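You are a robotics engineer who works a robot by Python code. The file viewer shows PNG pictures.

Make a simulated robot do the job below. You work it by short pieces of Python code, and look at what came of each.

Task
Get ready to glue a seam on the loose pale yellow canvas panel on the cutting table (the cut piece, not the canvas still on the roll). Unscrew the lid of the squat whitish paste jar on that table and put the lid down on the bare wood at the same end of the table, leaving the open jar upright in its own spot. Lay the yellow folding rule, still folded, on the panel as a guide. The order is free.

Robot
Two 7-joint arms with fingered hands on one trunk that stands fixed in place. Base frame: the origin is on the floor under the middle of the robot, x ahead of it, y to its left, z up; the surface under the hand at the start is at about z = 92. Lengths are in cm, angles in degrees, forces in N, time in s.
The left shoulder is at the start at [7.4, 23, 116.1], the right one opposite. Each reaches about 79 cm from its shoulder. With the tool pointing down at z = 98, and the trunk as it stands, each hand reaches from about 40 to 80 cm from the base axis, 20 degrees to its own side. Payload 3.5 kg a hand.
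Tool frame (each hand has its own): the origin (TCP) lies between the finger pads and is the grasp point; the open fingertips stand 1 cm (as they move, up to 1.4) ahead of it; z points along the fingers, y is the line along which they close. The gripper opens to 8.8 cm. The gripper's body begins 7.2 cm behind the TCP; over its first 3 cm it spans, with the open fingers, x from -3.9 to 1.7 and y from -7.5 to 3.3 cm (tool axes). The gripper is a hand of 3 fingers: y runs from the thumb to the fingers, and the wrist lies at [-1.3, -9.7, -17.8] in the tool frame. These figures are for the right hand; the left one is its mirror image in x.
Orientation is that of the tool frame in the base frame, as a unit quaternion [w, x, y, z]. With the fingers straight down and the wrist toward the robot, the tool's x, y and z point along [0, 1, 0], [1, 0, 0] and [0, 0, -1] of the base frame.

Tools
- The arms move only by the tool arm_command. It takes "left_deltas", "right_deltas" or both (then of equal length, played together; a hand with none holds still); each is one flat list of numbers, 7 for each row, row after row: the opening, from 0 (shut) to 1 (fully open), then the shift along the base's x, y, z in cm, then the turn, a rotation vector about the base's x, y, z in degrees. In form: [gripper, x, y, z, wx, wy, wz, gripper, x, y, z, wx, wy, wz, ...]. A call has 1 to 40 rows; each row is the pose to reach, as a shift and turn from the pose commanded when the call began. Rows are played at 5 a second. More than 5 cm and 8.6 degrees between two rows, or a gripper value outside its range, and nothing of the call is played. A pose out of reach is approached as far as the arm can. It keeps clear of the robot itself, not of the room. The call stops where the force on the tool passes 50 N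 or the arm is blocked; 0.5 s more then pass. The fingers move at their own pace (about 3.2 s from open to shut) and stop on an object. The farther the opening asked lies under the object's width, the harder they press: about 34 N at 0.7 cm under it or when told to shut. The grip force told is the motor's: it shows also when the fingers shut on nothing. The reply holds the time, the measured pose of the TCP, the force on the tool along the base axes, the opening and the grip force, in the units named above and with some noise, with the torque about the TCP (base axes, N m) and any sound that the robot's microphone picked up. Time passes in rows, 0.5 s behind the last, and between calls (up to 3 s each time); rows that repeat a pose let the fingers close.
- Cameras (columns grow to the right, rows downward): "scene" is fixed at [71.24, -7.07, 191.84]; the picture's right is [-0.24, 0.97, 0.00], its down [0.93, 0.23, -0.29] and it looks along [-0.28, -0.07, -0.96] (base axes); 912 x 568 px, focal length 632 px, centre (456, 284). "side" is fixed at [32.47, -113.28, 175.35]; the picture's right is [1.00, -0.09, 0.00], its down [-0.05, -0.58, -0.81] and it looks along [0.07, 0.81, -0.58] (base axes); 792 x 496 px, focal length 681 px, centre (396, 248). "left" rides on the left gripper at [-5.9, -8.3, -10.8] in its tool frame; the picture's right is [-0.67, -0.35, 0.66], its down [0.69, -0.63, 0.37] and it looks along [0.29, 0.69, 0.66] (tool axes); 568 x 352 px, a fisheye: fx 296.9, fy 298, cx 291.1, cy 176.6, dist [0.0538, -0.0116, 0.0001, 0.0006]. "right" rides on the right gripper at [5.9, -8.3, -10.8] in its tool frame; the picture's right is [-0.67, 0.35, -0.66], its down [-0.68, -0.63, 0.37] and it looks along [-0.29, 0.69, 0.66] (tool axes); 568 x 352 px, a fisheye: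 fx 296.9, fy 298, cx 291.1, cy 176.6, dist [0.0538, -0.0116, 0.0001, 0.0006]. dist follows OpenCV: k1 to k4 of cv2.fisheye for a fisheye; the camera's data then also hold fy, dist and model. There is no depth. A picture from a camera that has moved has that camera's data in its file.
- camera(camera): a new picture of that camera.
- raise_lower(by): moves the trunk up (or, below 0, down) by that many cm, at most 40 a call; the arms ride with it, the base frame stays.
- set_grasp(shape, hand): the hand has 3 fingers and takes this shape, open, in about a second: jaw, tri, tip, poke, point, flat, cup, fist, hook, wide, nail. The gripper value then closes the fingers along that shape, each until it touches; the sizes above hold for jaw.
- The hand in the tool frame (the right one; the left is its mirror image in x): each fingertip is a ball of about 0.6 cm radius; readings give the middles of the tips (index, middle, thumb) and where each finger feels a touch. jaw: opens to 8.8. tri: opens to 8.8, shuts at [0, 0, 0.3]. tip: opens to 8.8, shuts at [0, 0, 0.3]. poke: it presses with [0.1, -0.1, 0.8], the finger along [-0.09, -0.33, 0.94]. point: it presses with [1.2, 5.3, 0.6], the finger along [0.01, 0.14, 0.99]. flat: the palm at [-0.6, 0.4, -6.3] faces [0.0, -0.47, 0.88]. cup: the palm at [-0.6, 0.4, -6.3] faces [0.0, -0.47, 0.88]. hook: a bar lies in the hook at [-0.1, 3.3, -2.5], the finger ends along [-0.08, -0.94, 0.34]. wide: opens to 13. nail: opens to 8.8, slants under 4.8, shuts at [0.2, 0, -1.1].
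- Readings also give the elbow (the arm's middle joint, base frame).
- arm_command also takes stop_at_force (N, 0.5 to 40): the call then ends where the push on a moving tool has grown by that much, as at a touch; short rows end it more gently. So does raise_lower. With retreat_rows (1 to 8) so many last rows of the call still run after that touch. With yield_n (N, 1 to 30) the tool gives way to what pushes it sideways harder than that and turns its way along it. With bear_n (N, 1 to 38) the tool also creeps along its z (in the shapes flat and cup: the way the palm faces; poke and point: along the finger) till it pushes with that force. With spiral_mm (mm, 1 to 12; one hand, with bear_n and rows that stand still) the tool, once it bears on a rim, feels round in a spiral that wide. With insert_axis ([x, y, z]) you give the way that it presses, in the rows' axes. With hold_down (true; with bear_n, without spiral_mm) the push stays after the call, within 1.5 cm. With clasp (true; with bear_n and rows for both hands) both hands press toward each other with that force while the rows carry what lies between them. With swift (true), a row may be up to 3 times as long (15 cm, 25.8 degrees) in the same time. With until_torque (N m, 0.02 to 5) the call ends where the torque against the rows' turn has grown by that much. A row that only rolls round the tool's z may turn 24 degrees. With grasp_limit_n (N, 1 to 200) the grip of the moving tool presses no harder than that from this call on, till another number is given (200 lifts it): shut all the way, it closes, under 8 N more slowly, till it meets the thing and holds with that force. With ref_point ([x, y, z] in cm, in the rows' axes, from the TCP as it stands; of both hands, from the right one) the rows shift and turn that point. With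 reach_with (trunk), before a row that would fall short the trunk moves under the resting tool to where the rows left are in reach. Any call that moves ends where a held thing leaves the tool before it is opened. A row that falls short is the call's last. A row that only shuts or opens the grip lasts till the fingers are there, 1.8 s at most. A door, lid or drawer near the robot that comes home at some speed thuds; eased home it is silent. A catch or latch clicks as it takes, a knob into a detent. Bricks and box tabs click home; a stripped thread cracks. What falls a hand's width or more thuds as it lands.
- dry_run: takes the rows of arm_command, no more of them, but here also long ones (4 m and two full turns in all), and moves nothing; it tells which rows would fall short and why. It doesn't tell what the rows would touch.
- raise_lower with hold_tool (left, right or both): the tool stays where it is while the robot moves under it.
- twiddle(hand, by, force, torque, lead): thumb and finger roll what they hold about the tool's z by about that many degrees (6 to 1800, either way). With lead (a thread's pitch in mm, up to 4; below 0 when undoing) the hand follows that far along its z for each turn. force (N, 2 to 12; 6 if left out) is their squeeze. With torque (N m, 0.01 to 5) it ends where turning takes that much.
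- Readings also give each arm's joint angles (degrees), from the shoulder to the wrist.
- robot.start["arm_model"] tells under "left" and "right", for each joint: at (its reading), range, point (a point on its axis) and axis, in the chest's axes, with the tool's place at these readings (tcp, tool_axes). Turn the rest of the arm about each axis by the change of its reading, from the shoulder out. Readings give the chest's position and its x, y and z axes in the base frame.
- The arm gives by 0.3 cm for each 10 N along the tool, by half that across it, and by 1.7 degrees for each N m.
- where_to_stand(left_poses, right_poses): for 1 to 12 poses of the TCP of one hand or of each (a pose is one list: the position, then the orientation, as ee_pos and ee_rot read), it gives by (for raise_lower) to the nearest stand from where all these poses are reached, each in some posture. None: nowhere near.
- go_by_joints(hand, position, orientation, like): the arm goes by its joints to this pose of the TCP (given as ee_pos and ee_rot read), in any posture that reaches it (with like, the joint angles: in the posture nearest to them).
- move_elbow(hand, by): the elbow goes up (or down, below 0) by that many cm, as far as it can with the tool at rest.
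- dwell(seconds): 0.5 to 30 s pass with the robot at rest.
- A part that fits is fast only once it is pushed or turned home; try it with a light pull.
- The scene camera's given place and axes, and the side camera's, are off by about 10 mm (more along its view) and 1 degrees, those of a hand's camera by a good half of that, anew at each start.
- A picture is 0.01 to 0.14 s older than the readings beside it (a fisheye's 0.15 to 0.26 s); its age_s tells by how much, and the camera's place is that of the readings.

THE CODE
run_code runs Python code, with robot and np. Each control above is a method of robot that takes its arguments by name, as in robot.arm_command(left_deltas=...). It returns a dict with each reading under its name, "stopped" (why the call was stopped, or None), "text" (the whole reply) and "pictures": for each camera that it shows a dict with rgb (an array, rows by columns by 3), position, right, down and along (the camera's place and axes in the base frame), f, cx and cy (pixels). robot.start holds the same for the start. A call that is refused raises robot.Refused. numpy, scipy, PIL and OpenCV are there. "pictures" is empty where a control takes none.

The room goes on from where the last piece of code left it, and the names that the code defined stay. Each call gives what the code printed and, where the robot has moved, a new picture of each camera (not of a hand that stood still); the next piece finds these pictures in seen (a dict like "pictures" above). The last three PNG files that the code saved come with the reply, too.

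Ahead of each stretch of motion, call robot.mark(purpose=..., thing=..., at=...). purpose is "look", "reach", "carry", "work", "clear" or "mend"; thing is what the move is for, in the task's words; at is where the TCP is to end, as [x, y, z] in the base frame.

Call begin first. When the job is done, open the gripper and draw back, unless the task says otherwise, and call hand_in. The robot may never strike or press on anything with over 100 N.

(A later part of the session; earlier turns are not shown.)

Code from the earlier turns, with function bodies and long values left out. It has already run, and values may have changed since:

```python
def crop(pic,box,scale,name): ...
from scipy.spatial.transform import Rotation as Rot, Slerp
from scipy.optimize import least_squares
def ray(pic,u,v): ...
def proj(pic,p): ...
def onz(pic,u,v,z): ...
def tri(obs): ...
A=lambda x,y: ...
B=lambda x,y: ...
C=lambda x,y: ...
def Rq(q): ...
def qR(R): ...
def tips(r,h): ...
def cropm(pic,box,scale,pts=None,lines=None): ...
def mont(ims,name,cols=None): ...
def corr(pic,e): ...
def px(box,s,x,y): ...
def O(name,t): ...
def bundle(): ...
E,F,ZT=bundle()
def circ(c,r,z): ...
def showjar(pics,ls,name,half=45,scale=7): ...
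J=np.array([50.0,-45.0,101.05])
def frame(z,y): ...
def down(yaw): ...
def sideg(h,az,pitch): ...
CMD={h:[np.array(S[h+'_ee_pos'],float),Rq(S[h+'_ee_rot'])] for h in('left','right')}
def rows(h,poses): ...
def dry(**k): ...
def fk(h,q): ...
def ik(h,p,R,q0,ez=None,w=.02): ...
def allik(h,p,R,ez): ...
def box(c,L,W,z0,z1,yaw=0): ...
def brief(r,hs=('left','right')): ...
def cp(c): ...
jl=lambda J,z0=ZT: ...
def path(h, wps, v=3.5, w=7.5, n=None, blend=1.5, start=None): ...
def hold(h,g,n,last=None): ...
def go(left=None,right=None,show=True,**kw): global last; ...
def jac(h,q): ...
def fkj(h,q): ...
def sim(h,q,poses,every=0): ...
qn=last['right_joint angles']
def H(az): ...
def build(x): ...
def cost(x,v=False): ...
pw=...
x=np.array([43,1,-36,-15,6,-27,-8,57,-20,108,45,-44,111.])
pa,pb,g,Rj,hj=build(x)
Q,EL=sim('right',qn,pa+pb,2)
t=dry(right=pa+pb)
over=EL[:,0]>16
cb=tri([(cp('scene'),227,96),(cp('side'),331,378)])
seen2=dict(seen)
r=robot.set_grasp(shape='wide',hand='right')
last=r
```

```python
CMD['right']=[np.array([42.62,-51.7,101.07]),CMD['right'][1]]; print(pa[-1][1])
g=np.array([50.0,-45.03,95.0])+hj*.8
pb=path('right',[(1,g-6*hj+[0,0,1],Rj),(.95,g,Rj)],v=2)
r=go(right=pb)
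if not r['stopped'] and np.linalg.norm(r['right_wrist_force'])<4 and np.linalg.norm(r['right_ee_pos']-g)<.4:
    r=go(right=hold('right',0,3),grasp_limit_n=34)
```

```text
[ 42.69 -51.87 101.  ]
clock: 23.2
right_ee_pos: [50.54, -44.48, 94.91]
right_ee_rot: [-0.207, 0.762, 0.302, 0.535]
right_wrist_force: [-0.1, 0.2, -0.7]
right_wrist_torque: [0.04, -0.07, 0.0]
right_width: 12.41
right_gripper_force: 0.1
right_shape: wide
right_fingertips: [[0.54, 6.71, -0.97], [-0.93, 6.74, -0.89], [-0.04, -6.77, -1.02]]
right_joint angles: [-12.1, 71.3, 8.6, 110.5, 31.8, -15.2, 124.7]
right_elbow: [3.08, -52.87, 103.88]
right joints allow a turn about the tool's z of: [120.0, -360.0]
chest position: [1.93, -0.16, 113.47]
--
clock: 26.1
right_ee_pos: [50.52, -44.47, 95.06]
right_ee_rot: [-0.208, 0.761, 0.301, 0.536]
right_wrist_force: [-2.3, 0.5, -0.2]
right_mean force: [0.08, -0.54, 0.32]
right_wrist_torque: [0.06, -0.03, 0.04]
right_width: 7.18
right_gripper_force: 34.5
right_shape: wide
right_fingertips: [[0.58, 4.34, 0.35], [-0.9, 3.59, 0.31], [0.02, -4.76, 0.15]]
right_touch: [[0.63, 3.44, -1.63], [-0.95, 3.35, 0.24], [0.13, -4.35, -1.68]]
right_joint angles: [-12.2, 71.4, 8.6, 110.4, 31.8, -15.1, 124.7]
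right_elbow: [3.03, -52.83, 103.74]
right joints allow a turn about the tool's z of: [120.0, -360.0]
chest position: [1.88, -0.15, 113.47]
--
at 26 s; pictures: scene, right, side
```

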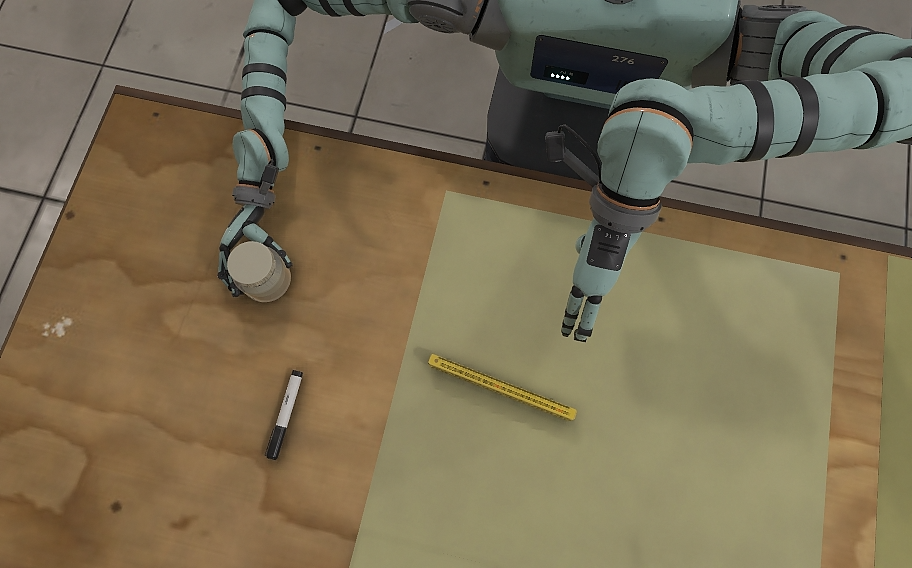

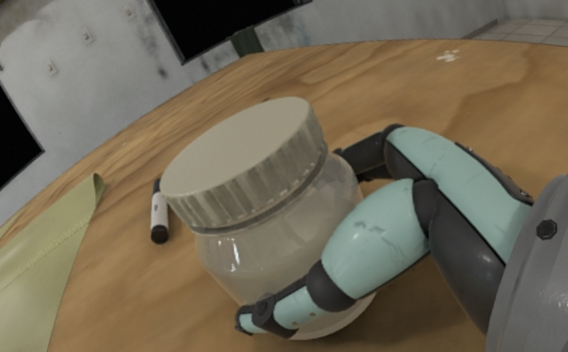

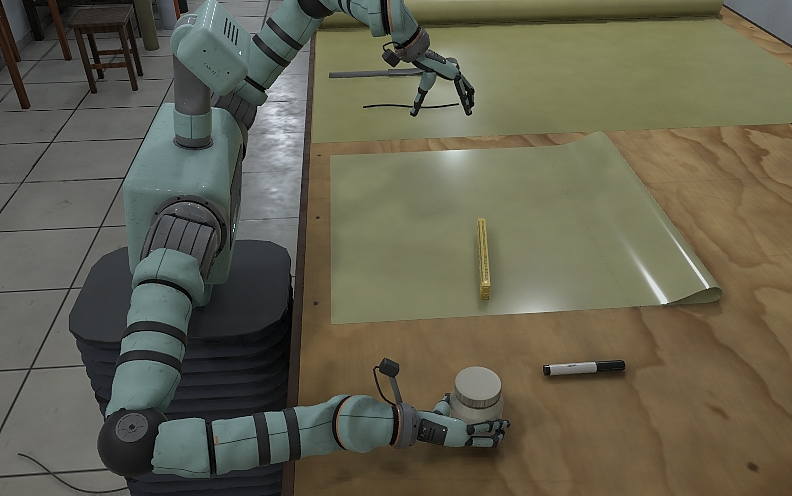

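```python
from scipy.ndimage import map_coordinates, gaussian_filter
def ring(x,r,dz,n=72):
    a=np.linspace(0,2*np.pi,n+1); R=Rot.from_rotvec(np.radians([x[3],x[4],0]))
    return np.array(x[:3])+R.apply(np.stack([r*np.cos(a),r*np.sin(a),0*a+dz],1))
def jlines(x): return [ring(x,3.38,0),ring(x,3.4,-1.5),ring(x,4,-3.5),ring(x,4,-8.7)]
def fitlid(pics,x0,rad=3.38,rng_=(7,4,2.5,2),fixtilt=False,free_r=False):
    x=np.r_[np.array(x0,float)[:5],rad]
    for Rg in rng_:
        obs=[]
        for p in pics:
            im=gaussian_filter(p['rgb'].astype(float),(.7,.7,0)); uv=proj(p,ring(x,x[5],0))
            t=np.gradient(uv,axis=0); nrm=np.stack([t[:,1],-t[:,0]],1); nrm/=np.linalg.norm(nrm,axis=1)[:,None]
            k=1 if p.get('model') else .6
            s=np.arange(-Rg*k-1,Rg*k+1.01,.25); pts=uv[:,None]+nrm[:,None]*s[None,:,None]
            pr=np.stack([map_coordinates(im[...,c],[pts[...,1],pts[...,0]],order=3) for c in range(3)],-1)
            gr=np.linalg.norm(np.gradient(pr,axis=1),axis=2); i=gr.argmax(1); ok=(i>1)&(i<len(s)-2)&(gr.max(1)>1)
            obs.append((p,pts[np.arange(len(i)),i],nrm,ok))
        def res(y):
            r=[(((proj(p,ring(y,y[5],0))-e)*n).sum(1))[ok]*(1 if p.get('model') else .7) for p,e,n,ok in obs]
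            return np.concatenate(r+[(y[3:5]-np.array(x0)[3:5])*(100 if fixtilt else .05),[(y[5]-rad)*(0.1 if free_r else 1000)]])
        so=least_squares(res,x,loss='cauchy',f_scale=.6); x=so.x
    return x,float(np.median(np.abs(so.fun)))
pics=[cp('right'),cp('scene'),cp('side')]
print('before',fitlid([corr(seen2[c],E[c]) for c in('right','scene','side')],[50,-45,101.05,0,0],free_r=True))
xj,e=fitlid(pics,[49.8,-44.4,101.1,0,0]); print(xj,e)
print(fitlid(pics[:1],xj))
def view(x,pics,name,lines=None):
    ims=[]
    for p in pics:
        uv=proj(p,np.vstack(jlines(x))); c=((uv.min(0)+uv.max(0))/2).astype(int); hw=int((uv.max(0)-uv.min(0)).max()/2*1.15)+6
        s=max(2,int(330/hw)); ims.append(cropm(p,(c[0]-hw,c[1]-hw,c[0]+hw,c[1]+hw),s,None,jlines(x) if lines is None else lines))
    mont(ims,name,2)
view(xj,pics,'a.png')
rg=last; jar_in=Rq(last['right_ee_rot']).inv().apply(xj[:3]-last['right_ee_pos']); print(jar_in)
```

```text
before (array([ 49.96, -44.99, 101.18,  -0.18,  -0.55,   3.35]), 0.13326417600577173)
[ 49.81 -44.5  101.12  -0.4   -0.04   3.38] 0.2409164096018552
(array([ 49.98, -44.57, 101.07,  -0.25,  -0.43,   3.38]), 0.029519693387600687)
[ 5.52 -0.42 -2.57]
at 26 s; pictures: a.png
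```

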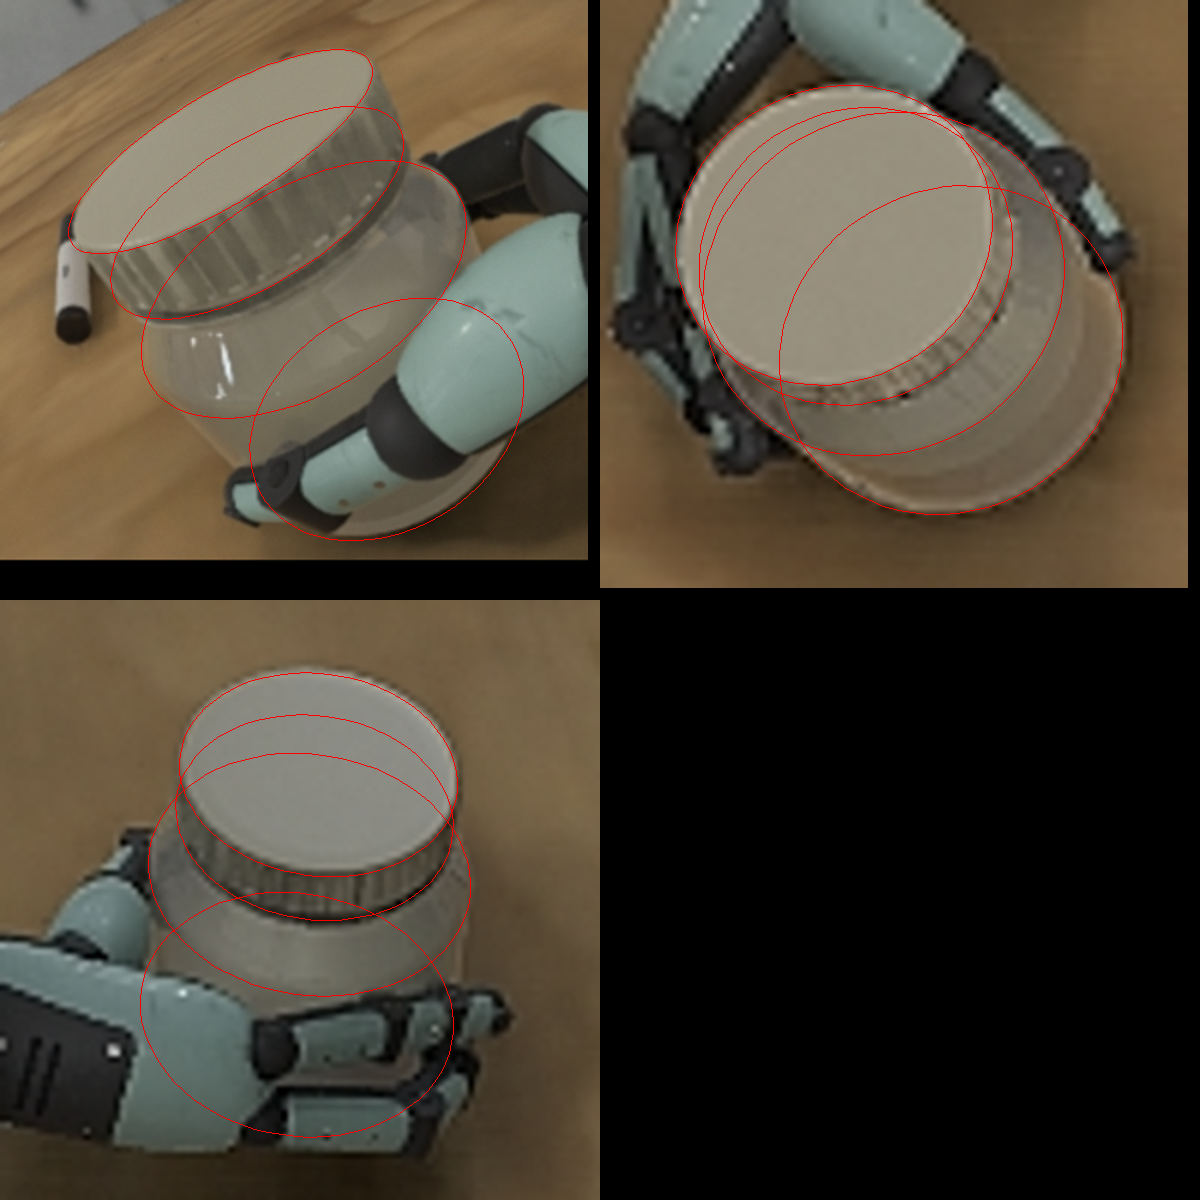

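```python
azw=92; Rw=sideg('right',azw,20); Wt=np.array([45.4,-11.5,95.0])
pw=path('right',[(0,g+[0,0,2.5],Rj),(0,Wt+[0,0,2.5],Rw),(0,Wt+[0,0,.8],Rw)],v=2.0,w=6,n=24)
Q2,EL2=sim('right',last['right_joint angles'],pw,3)
Wl=Wt+Rw.apply(jar_in); print(Wl)
pl=path('left',[(1,[47.5,-5,116],down(-75)),(1,[Wl[0],Wl[1],106],down(-155))],n=24)
Q3,EL3=sim('left',last['left_joint angles'],pl,4)
pt=[(1,np.array([Wl[0],Wl[1],100.5]),down(a)) for a in range(-155,51,15)]
Q4,EL4=sim('left',Q3[-1],pt,1)
print(dry(left=pl+pt,right=pw+[pw[-1]]*len(pt)))
```

```text
[ 50.6 -44.4  95.5] [-12.  73.   8. 110.  33. -15. 125.] elbow [  3. -53. 104.]
[ 50.2 -41.8  97.5] [-13.  77.   9. 114.  35. -15. 126.] elbow [  4. -53. 106.]
[ 49.4 -36.8  97.5] [-11.  79.   5. 118.  35. -12. 125.] elbow [  5. -54. 107.]
[ 48.6 -31.7  97.5] [ -6.  81.  -1. 121.  35. -11. 124.] elbow [  6. -54. 108.]
[ 47.8 -26.7  97.5] [  3.  82. -11. 124.  35. -10. 122.] elbow [  8. -54. 108.]
[ 47.  -21.7  97.5] [ 14.  83. -22. 126.  37.  -9. 120.] elbow [ 11. -53. 108.]
[ 46.2 -16.6  97.5] [ 28.  81. -36. 127.  39.  -9. 117.] elbow [ 15. -53. 108.]
[ 45.5 -12.1  96.9] [ 41.  78. -50. 126.  41.  -7. 112.] elbow [ 19. -51. 108.]
[ 45.4 -11.5  95.8] [ 40.  76. -50. 125.  40.  -8. 112.] elbow [ 19. -51. 107.]
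[ 44.99 -12.04 101.07]
[ 49.9   1.3 123.2] [141.  48. -92.  89. 129. -95.  97.] elbow [ 28.  29. 137.]
[ 49.   -0.9 120.6] [130.  50. -81.  94. 123. -84.  72.] elbow [ 31.  31. 133.]
[ 48.1  -3.4 117.8] [118.  48. -70.  92. 126. -79.  41.] elbow [ 34.  31. 129.]
[ 47.2  -5.8 114.8] [109.  40. -62.  84. 136. -83.  11.] elbow [ 36.  29. 124.]
[ 46.3  -8.3 111.3] [105.  28. -58.  71. 149. -98. -14.] elbow [ 38.  24. 120.]
[ 45.4 -10.8 107.8] [ 105.   15.  -57.   53.  162. -119.  -33.] elbow [ 37.  17. 118.]
[ 45. -12. 106.] [ 108.    6.  -58.   39.  170. -133.  -41.] elbow [ 36.  12. 118.]
[ 45.  -12.  100.5] [ 101.    5.  -59.   43.  161. -127.  -46.] elbow [ 36.  13. 115.]
[ 45.  -12.  100.5] [  97.   12.  -58.   56.  151. -111.  -38.] elbow [ 37.  17. 114.]
[ 45.  -12.  100.5] [ 95.  17. -59.  67. 141. -97. -28.] elbow [ 38.  20. 113.]
[ 45.  -12.  100.5] [ 94.  22. -61.  77. 131. -85. -15.] elbow [ 38.  23. 113.]
[ 45.  -12.  100.5] [ 95.  27. -64.  85. 120. -74.   1.] elbow [ 38.  25. 114.]
[ 45.  -12.  100.5] [ 98.  30. -69.  92. 109. -67.  22.] elbow [ 38.  26. 116.]
[ 45.  -12.  100.5] [102.  31. -74.  98.  98. -65.  45.] elbow [ 38.  26. 118.]
[ 45.  -12.  100.5] [106.  31. -78. 101.  91. -69.  70.] elbow [ 38.  25. 120.]
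[ 45.  -12.  100.5] [111.  29. -82. 102.  89. -76.  92.] elbow [ 37.  23. 122.]
[ 45.  -12.  100.5] [116.  25. -86. 100.  92. -84. 112.] elbow [ 37.  21. 124.]
[ 45.  -12.  100.5] [121.  21. -90.  97. 100. -91. 129.] elbow [ 36.  18. 126.]
[ 45.  -12.  100.5] [126.  16. -94.  92. 110. -97. 143.] elbow [ 34.  15. 128.]
[ 45.  -12.  100.5] [ 131.   11.  -98.   85.  121. -101.  154.] elbow [ 33.  12. 128.]
[ 45.  -12.  100.5] [ 134.    6. -102.   76.  134. -107.  164.] elbow [ 31.   9. 129.]
every row is in reach
left fingertips at the last pose, as now bent (base frame): [[48.9, -9.0, 100.4], [48.1, -7.9, 100.3], [41.0, -15.0, 100.5]]
right fingertips at the last pose, as now bent (base frame): [[49.7, -10.9, 96.0], [49.1, -11.5, 94.7], [40.7, -11.7, 95.6]]
at 26 s; pictures: scene, side
```

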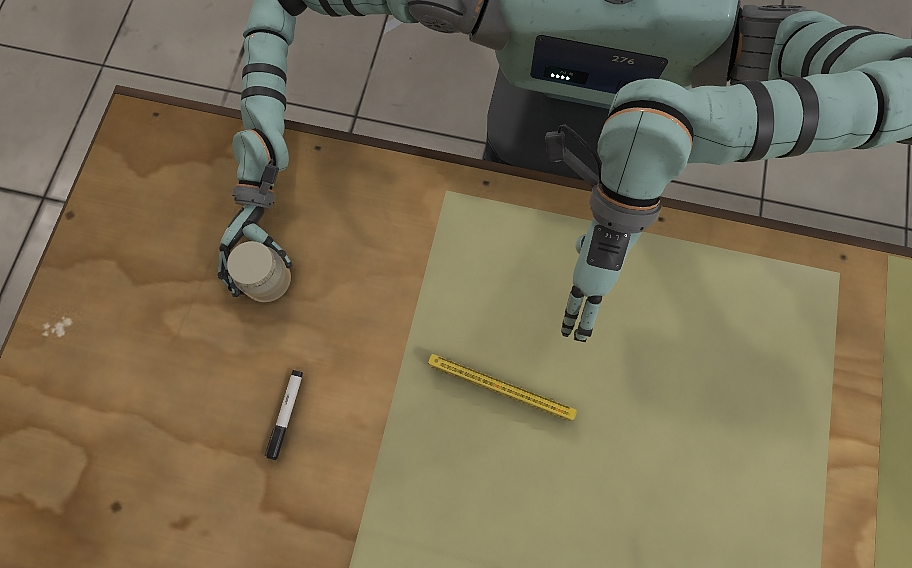

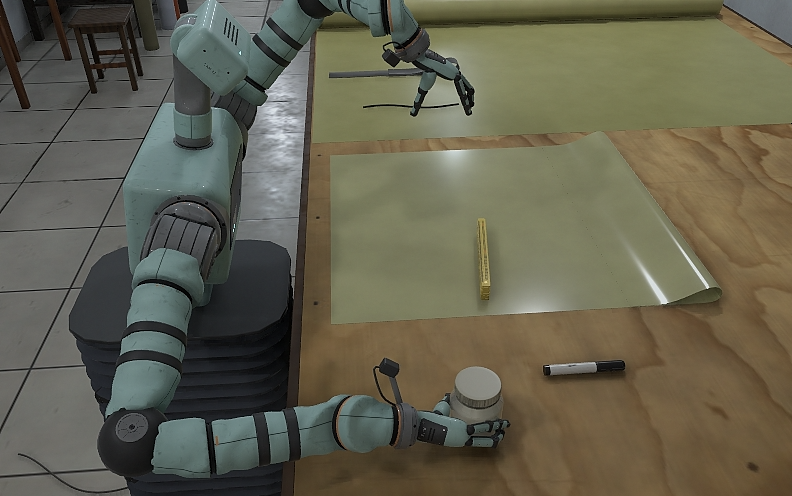

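```python
pl=path('left',[(1,[47.5,-5,116],down(-65)),(1,[Wl[0],Wl[1],106.5],down(-135))],n=24)
robot.mark(purpose='carry',thing='paste jar',at=[float(a) for a in Wt])
r=go(left=pl,right=pw)
if not r['stopped'] and r['right_width']>6.5:
    r=go(right=[(0,Wt+[0,0,z],Rw) for z in (.55,.35,.2,.1,0,-.1)],stop_at_force=3)
```

```text
clock: 32.0
left_ee_pos: [44.98, -11.77, 106.46]
left_ee_rot: [0.0, 0.925, -0.381, -0.002]
left_wrist_force: [0.3, 0.5, -1.0]
left_wrist_torque: [0.01, 0.02, -0.03]
left_width: 8.74
left_gripper_force: 0.0
left_shape: jaw
left_fingertips: [[-0.52, 4.93, 0.17], [0.93, 4.97, 0.35], [0.05, -5.07, 0.13]]
left_joint angles: [101.9, 15.3, -54.4, 59.6, 153.5, -112.8, -27.9]
left_elbow: [37.47, 18.06, 116.36]
right_ee_pos: [45.46, -11.61, 95.71]
right_ee_rot: [-0.412, 0.569, 0.587, 0.401]
right_wrist_force: [-0.8, -1.0, -2.3]
right_wrist_torque: [0.02, -0.03, 0.0]
right_width: 7.32
right_gripper_force: 34.0
right_shape: wide
right_fingertips: [[0.57, 4.12, 0.46], [-1.04, 3.63, 0.35], [-0.08, -4.7, 0.14]]
right_touch: [[0.6, 3.36, -1.06], [-1.0, 3.33, 0.29], [-0.05, -4.34, -1.0]]
right_joint angles: [37.8, 75.4, -47.3, 125.9, 40.7, -9.1, 111.3]
right_elbow: [18.26, -51.19, 105.98]
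left joints allow a turn about the tool's z of: [20.0, -160.0]
right joints allow a turn about the tool's z of: [130.0, -360.0]
chest position: [2.06, -0.24, 113.42]
--
clock: 33.4
right_ee_pos: [45.36, -11.82, 95.31]
right_ee_rot: [-0.412, 0.569, 0.587, 0.402]
right_wrist_force: [0.1, 0.4, -0.8]
right_wrist_torque: [0.08, 0.0, 0.0]
right_width: 7.31
right_gripper_force: 33.9
right_shape: wide
right_fingertips: [[0.49, 4.05, 0.5], [-0.84, 3.56, 0.29], [-0.06, -4.82, 0.11]]
right_touch: [[0.55, 3.42, -1.08], [-0.84, 3.33, 0.31], [0.15, -4.3, -1.03]]
right_joint angles: [37.3, 74.8, -47.6, 125.3, 40.2, -8.6, 110.7]
right_elbow: [18.47, -50.93, 106.37]
right joints allow a turn about the tool's z of: [130.0, -360.0]
chest position: [2.03, -0.23, 113.42]
stopped in row 5 (right hand): the force on the tool changed by as much as was asked; the commanded pose now lies on the row's line, as far along as the tool got
--
at 33 s; pictures: scene, right, left, side
```

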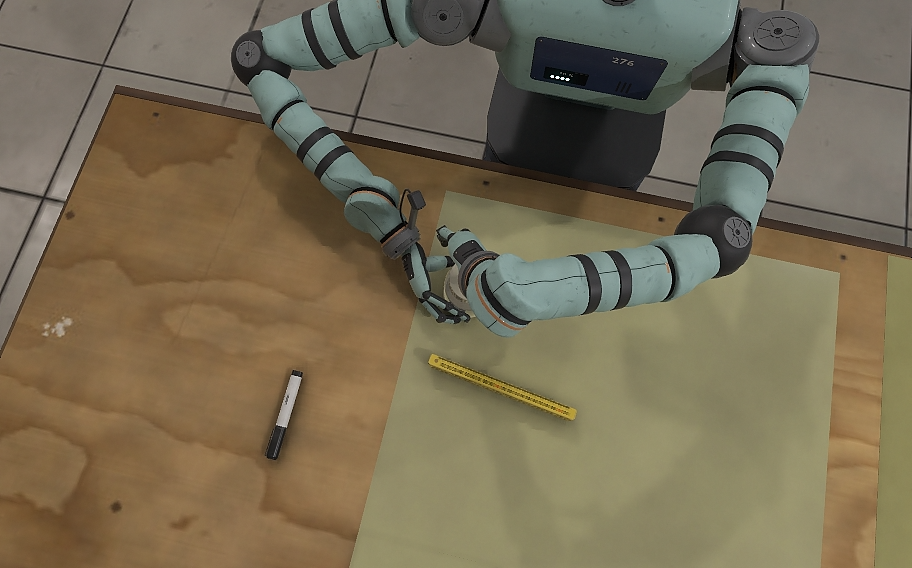

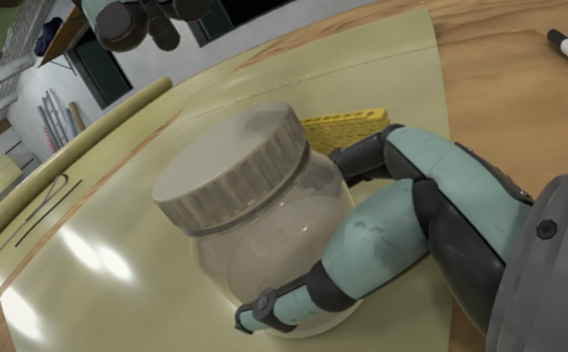

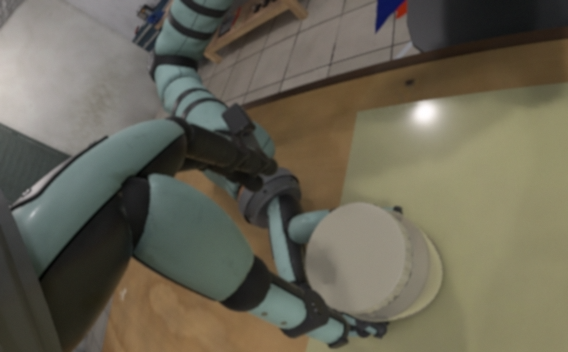

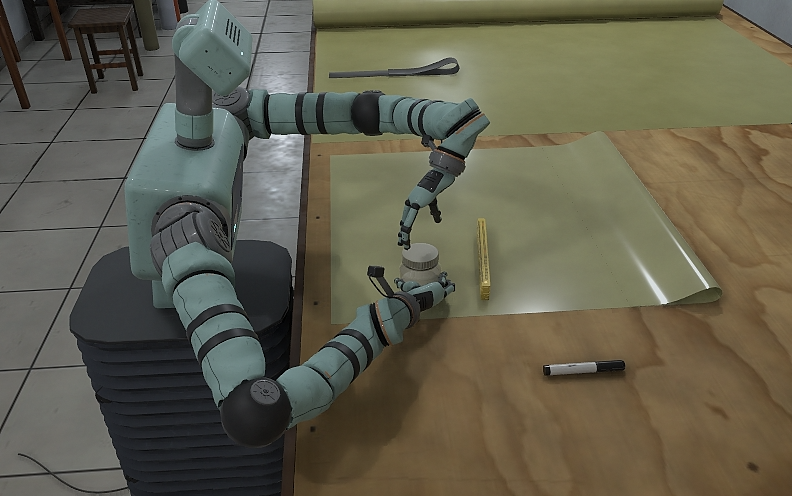

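```python
pics=[cp('right'),cp('left'),cp('side')]
c0=tri([(pics[0],222,151),(pics[1],356,257),(pics[2],420,252)]); print(c0)
xw,e=fitlid(pics,[*c0[0],0,0]); print(xw,e)
for p_ in pics[:2]: print(fitlid([p_],xw))
view(xw,pics+[cp('scene')],'a.png')
print(Rq(last['right_ee_rot']).inv().apply(xw[:3]-last['right_ee_pos']), last['left_ee_pos'])
```

```text
(array([ 45.02, -11.14, 100.89]), [0.32, 0.19, 0.24])
[ 44.83 -11.23 101.21  -4.88  -0.39   3.38] 0.3027913574429261
(array([ 45.13, -11.33, 101.12,  -3.38,  -0.42,   3.38]), 0.24871849147333103)
(array([ 44.84, -11.17, 101.32,  -4.11,  -0.5 ,   3.38]), 0.22635673001792023)
[ 5.76 -0.5  -1.42] [44.97, -11.75, 106.46]
at 33 s; pictures: a.png
```

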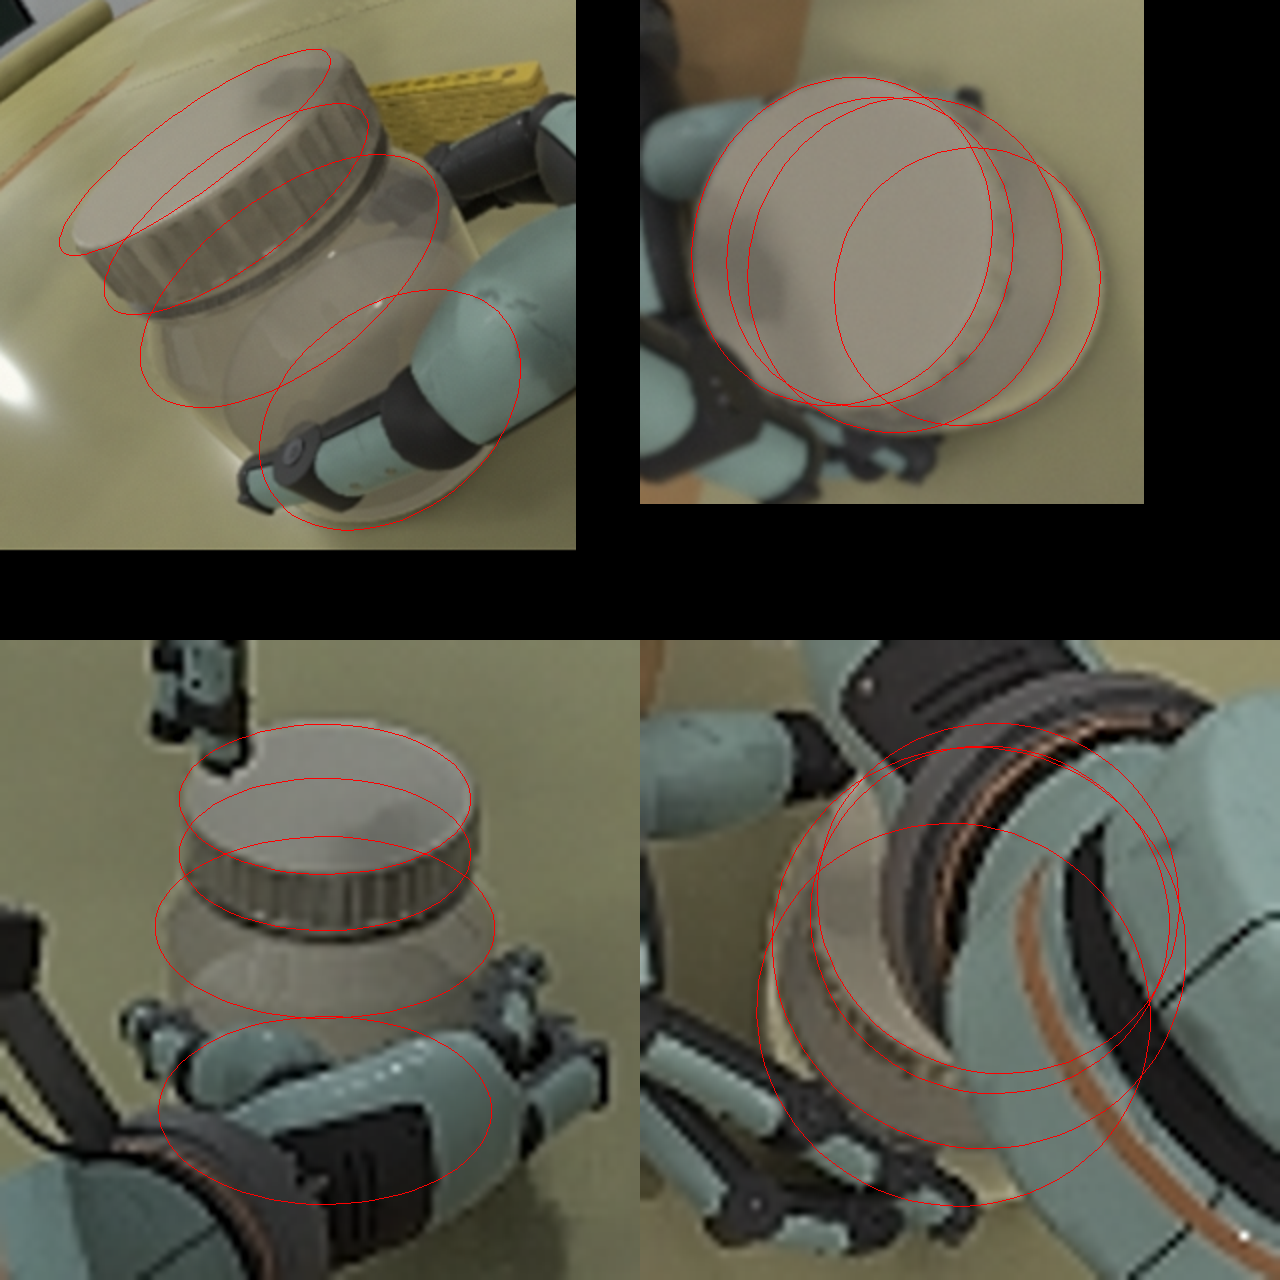

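```python
OFF=np.array([-0.1,0.25,0])
def lp(c,yaw,z): R=down(yaw); return np.array([c[0],c[1],z])+R.apply(OFF),R
cL=np.array([44.95,-11.6])
CMD['left'][0]=np.array(last['left_ee_pos'],float)
pl=path('left',[(1,*lp(cL,-143,103)),(1,*lp(cL,-150,100.55))],v=1.2,w=4)
p0,R0=CMD['right']
pr=[(0,p0+[0,0,z],R0) for z in(-.1,-.2,-.3)]
robot.mark(purpose='reach',thing='lid of the paste jar',at=[float(a) for a in pl[-1][1]])
r=go(left=pl,right=pr)
```

```text
clock: 35.3
left_ee_pos: [44.54, -11.77, 100.65]
left_ee_rot: [0.001, 0.867, -0.499, -0.002]
left_wrist_force: [0.4, -0.3, -0.5]
left_wrist_torque: [-0.02, -0.02, -0.01]
left_width: 8.74
left_gripper_force: 0.0
left_shape: jaw
left_fingertips: [[-0.52, 4.93, 0.17], [0.93, 4.97, 0.35], [0.05, -5.07, 0.13]]
left_joint angles: [97.8, 9.1, -55.5, 52.9, 155.7, -122.3, -39.9]
left_elbow: [37.4, 15.45, 113.4]
right_ee_pos: [45.44, -11.59, 95.03]
right_ee_rot: [-0.413, 0.568, 0.587, 0.402]
right_wrist_force: [0.7, -1.2, 4.7]
right_wrist_torque: [0.08, 0.03, 0.03]
right_width: 7.28
right_gripper_force: 33.3
right_shape: wide
right_fingertips: [[0.56, 4.26, 0.42], [-0.84, 3.56, 0.29], [0.19, -4.67, 0.08]]
right_touch: [[0.65, 3.39, -1.11], [-0.88, 3.24, 0.28], [0.09, -4.3, -1.04]]
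right_joint angles: [37.1, 74.5, -47.6, 125.1, 40.0, -8.4, 110.5]
right_elbow: [18.48, -50.98, 105.91]
left joints allow a turn about the tool's z of: [10.0, -180.0]
right joints allow a turn about the tool's z of: [130.0, -360.0]
chest position: [2.12, -0.15, 113.32]
--
at 35 s; pictures: scene, left, side
```

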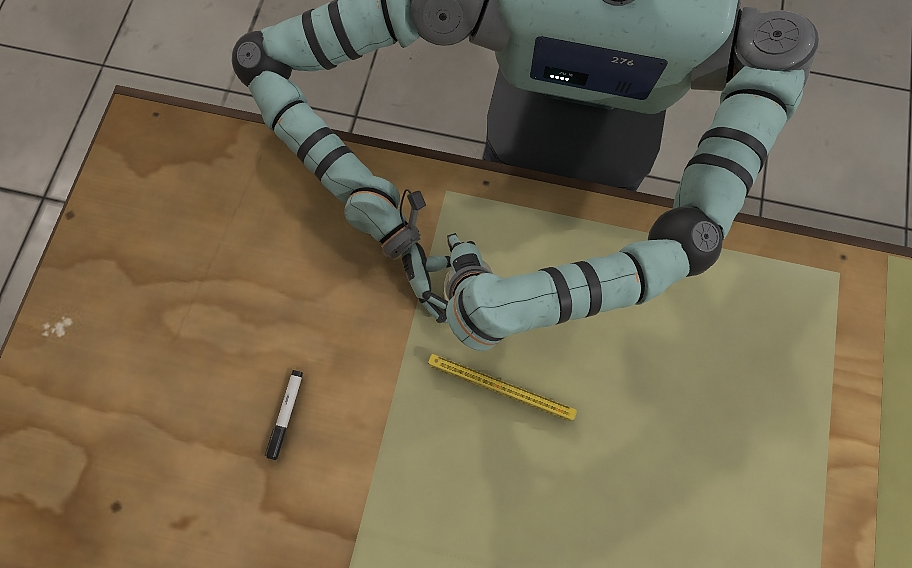

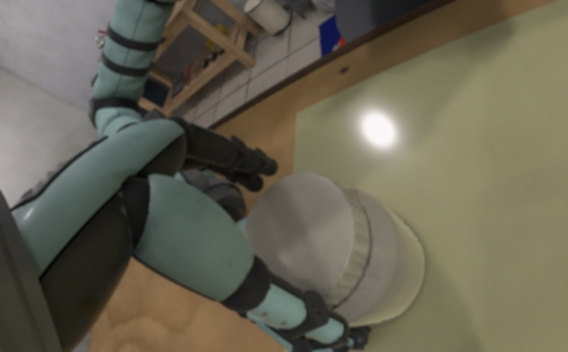

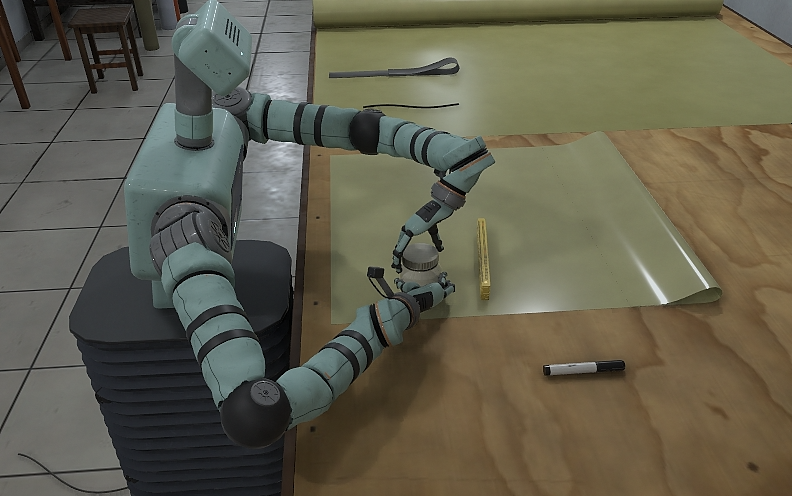

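```python
pics=[cp('right'),cp('left'),cp('side')]
xw,e=fitlid(pics,[45,-11.6,101.1,0,0],rng_=(8,6,4,2.5,2)); print(xw,e)
for p_ in pics[:2]: print(fitlid([p_],xw,rng_=(8,6,4,2.5,2)))
view(xw,pics+[cp('scene')],'a.png')
print(Rq(last['right_ee_rot']).inv().apply(xw[:3]-last['right_ee_pos']), Rq(last['left_ee_rot']).inv().apply(xw[:3]-last['left_ee_pos']))
```

```text
[ 44.94 -11.24 101.2   -2.85   1.21   3.38] 0.2908897317201976
(array([ 44.47, -11.97, 101.33,  -2.91,   0.85,   3.38]), 0.36324040283818587)
(array([ 45.02, -11.15, 101.34,  -2.38,   0.43,   3.38]), 0.2557318853714301)
[ 5.94 -0.47 -1.72] [-0.26 -0.61 -0.55]
at 35 s; pictures: a.png
```

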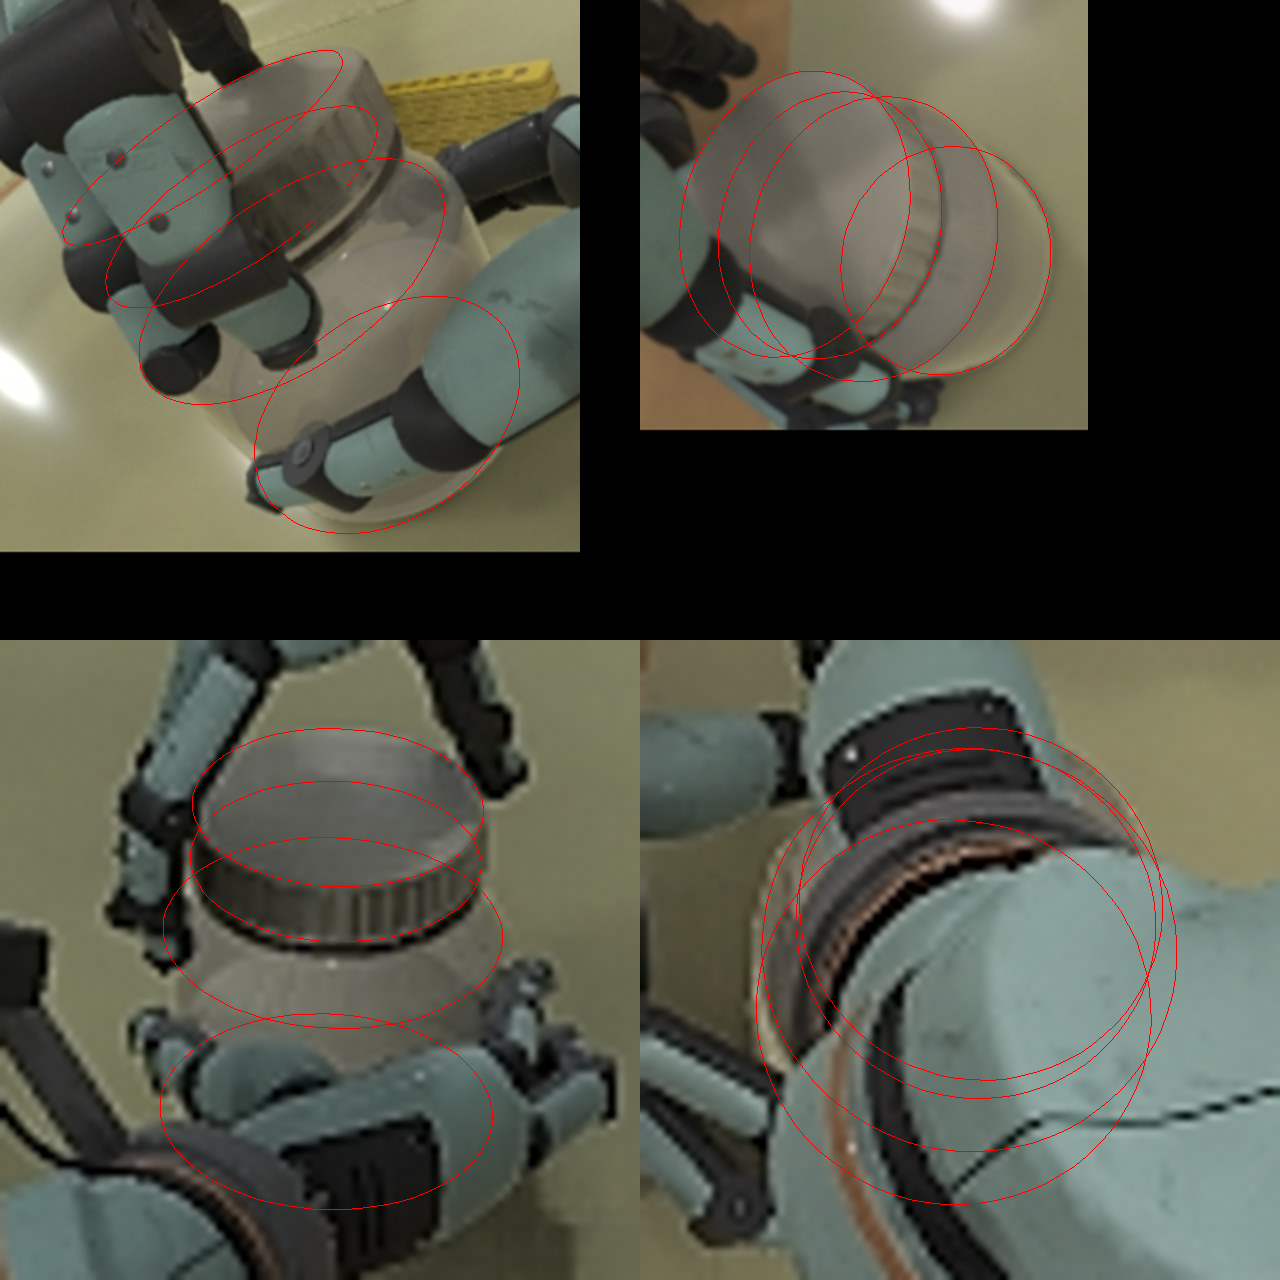

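```python
cL=np.array([45.0,-11.35])
r=go(left=[(0,*lp(cL,-150,100.5))]*3,grasp_limit_n=30,show='both')
```

```text
clock: 36.3
left_ee_pos: [44.66, -11.51, 100.68]
left_ee_rot: [0.001, 0.867, -0.499, -0.002]
left_wrist_force: [0.1, -0.7, 0.1]
left_mean force: [0.19, 0.07, -0.55]
left_wrist_torque: [0.0, 0.01, 0.0]
left_width: 6.81
left_gripper_force: 0.0
left_shape: jaw
left_fingertips: [[-0.5, 3.65, 0.44], [0.93, 3.81, 0.28], [-0.02, -4.37, 0.2]]
left_joint angles: [97.5, 9.7, -55.5, 53.6, 155.8, -122.3, -39.6]
left_elbow: [37.07, 15.56, 113.44]
right_ee_pos: [45.44, -11.6, 95.03]
right_ee_rot: [-0.412, 0.568, 0.588, 0.402]
right_wrist_force: [0.2, -0.4, 3.9]
right_mean force: [0.2, -0.81, 4.02]
right_wrist_torque: [0.09, 0.02, 0.0]
right_width: 7.28
right_gripper_force: 34.1
right_shape: wide
right_fingertips: [[0.56, 4.26, 0.42], [-0.84, 3.56, 0.29], [0.19, -4.67, 0.08]]
right_touch: [[0.73, 3.44, -1.1], [-0.83, 3.27, 0.34], [0.13, -4.25, -1.01]]
right_joint angles: [37.0, 74.5, -47.5, 125.1, 40.0, -8.4, 110.5]
right_elbow: [18.32, -51.01, 106.04]
left joints allow a turn about the tool's z of: [10.0, -180.0]
chest position: [2.13, -0.15, 113.32]
--
at 36 s; pictures: scene, left, side
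```

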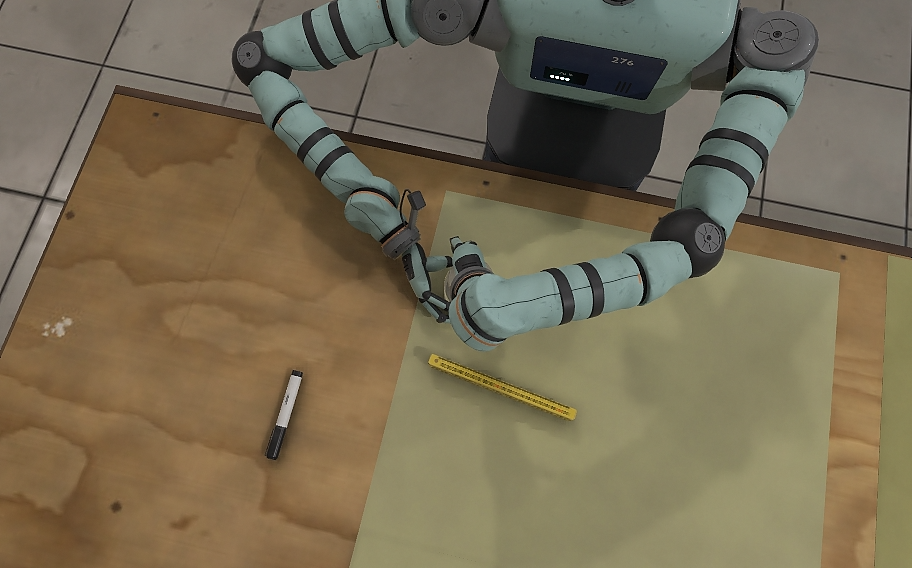

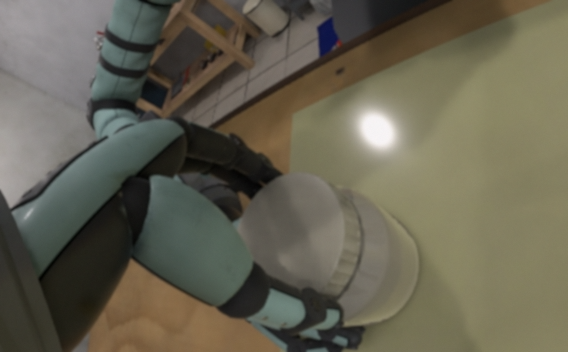

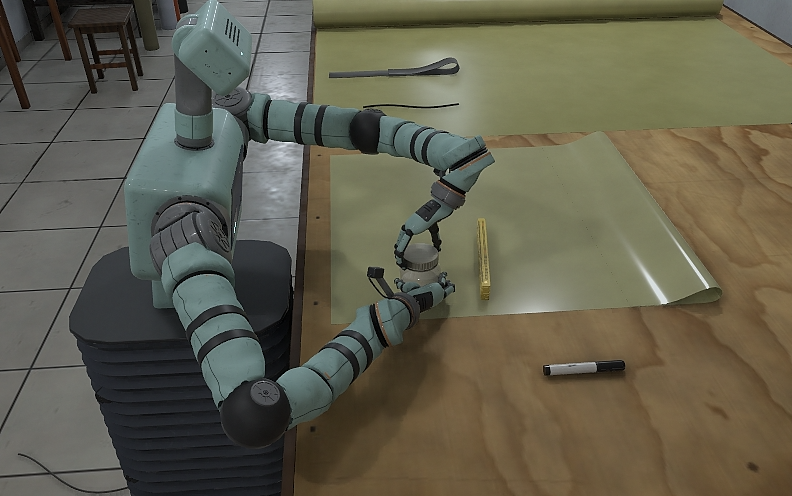

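```python
r=go(left=hold('left',0,2),show='both')
ref={c:robot.camera(camera=c)['pictures'][c] for c in('right','left')}
```

```text
clock: 37.2
left_ee_pos: [44.67, -11.49, 100.67]
left_ee_rot: [0.001, 0.867, -0.499, -0.002]
left_wrist_force: [0.7, 0.9, -0.9]
left_mean force: [-0.62, 0.2, -0.04]
left_wrist_torque: [-0.04, 0.02, -0.05]
left_width: 6.29
left_gripper_force: 29.7
left_shape: jaw
left_fingertips: [[-0.51, 3.27, 0.34], [1.01, 3.29, 0.26], [-0.07, -3.92, 0.3]]
left_touch: [[-0.42, 3.13, 0.29], [0.94, 3.0, 0.31], [0.0, -3.62, -0.01]]
left_joint angles: [97.5, 9.7, -55.5, 53.6, 155.8, -122.3, -39.7]
left_elbow: [37.07, 15.56, 113.44]
right_ee_pos: [45.43, -11.61, 95.04]
right_ee_rot: [-0.413, 0.568, 0.587, 0.402]
right_wrist_force: [-0.1, -1.7, 4.5]
right_mean force: [0.96, -0.74, 4.1]
right_wrist_torque: [0.13, 0.06, 0.04]
right_width: 7.29
right_gripper_force: 33.9
right_shape: wide
right_fingertips: [[0.56, 4.26, 0.42], [-0.84, 3.56, 0.29], [-0.03, -4.69, 0.07]]
right_touch: [[0.74, 3.39, -1.21], [-0.84, 3.25, 0.29], [0.14, -4.3, -1.0]]
right_joint angles: [37.2, 74.6, -47.7, 125.0, 40.1, -8.2, 110.5]
right_elbow: [18.11, -51.02, 105.87]
left joints allow a turn about the tool's z of: [10.0, -180.0]
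chest position: [2.12, -0.15, 113.32]
--
at 37 s; pictures: scene, left, side
```

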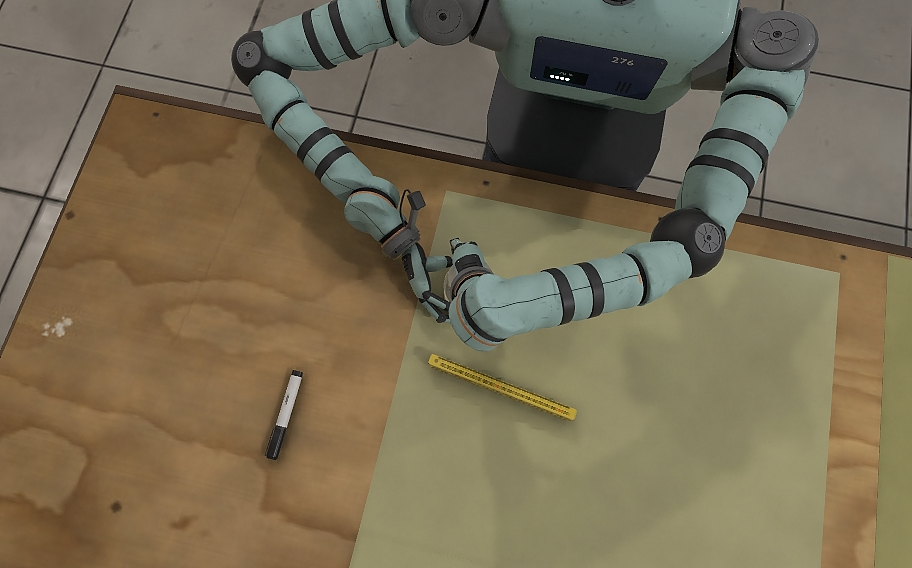

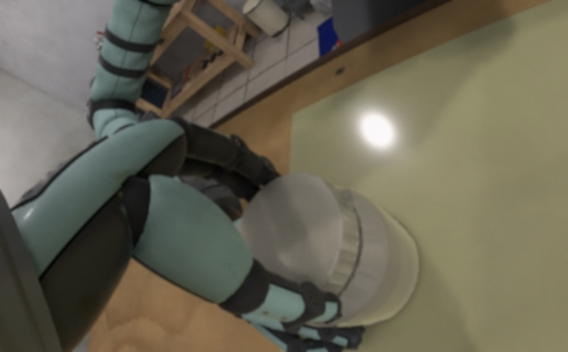

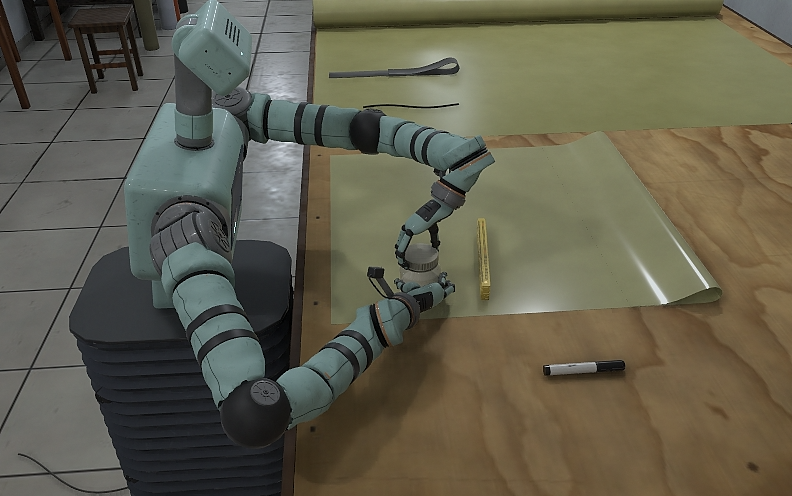

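```python
robot.mark(purpose='work',thing='lid of the paste jar',at=[45.0,-11.35,100.7])
r=go(left=[(0,*lp(cL,a,100.5)) for a in(-148,-145,-141,-136,-131,-126,-120)],until_torque=2.0,show='both')
now={c:robot.camera(camera=c)['pictures'][c] for c in('right','left')}
mont([cropm(ref['right'],(120,70,420,352),2),cropm(now['right'],(120,70,420,352),2),cropm(ref['left'],(220,150,440,352),3),cropm(now['left'],(220,150,440,352),3)],'a.png',2)
```

```text
clock: 39.1
left_ee_pos: [44.56, -11.6, 100.77]
left_ee_rot: [0.003, 0.963, -0.271, -0.002]
left_wrist_force: [-0.5, -1.7, 2.3]
left_wrist_torque: [-0.03, 0.06, -0.69]
left_width: 6.33
left_gripper_force: 29.7
left_shape: jaw
left_fingertips: [[-0.68, 3.32, 0.39], [0.64, 3.45, 0.28], [0.19, -3.88, 0.31]]
left_touch: [[-0.72, 2.98, 0.38], [0.61, 3.13, 0.27], [0.19, -3.53, -0.07]]
left_joint angles: [91.9, 18.9, -55.0, 73.1, 136.5, -96.9, -21.1]
left_elbow: [37.99, 21.29, 111.97]
right_ee_pos: [45.42, -11.58, 95.06]
right_ee_rot: [-0.42, 0.562, 0.594, 0.393]
right_wrist_force: [3.6, 0.1, 5.8]
right_wrist_torque: [-0.03, 0.15, 0.73]
right_width: 7.29
right_gripper_force: 34.0
right_shape: wide
right_fingertips: [[0.56, 4.26, 0.42], [-0.95, 3.7, 0.31], [-0.13, -4.7, 0.12]]
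right_touch: [[0.71, 3.42, -0.87], [-0.93, 3.27, 0.31], [-0.13, -4.31, -0.85]]
right_joint angles: [41.2, 76.4, -52.3, 124.2, 41.4, -5.2, 109.2]
right_elbow: [19.13, -50.78, 106.95]
left joints allow a turn about the tool's z of: [40.0, -150.0]
chest position: [2.18, -0.1, 113.34]
--
at 39 s; pictures: scene, left, side, a.png
```

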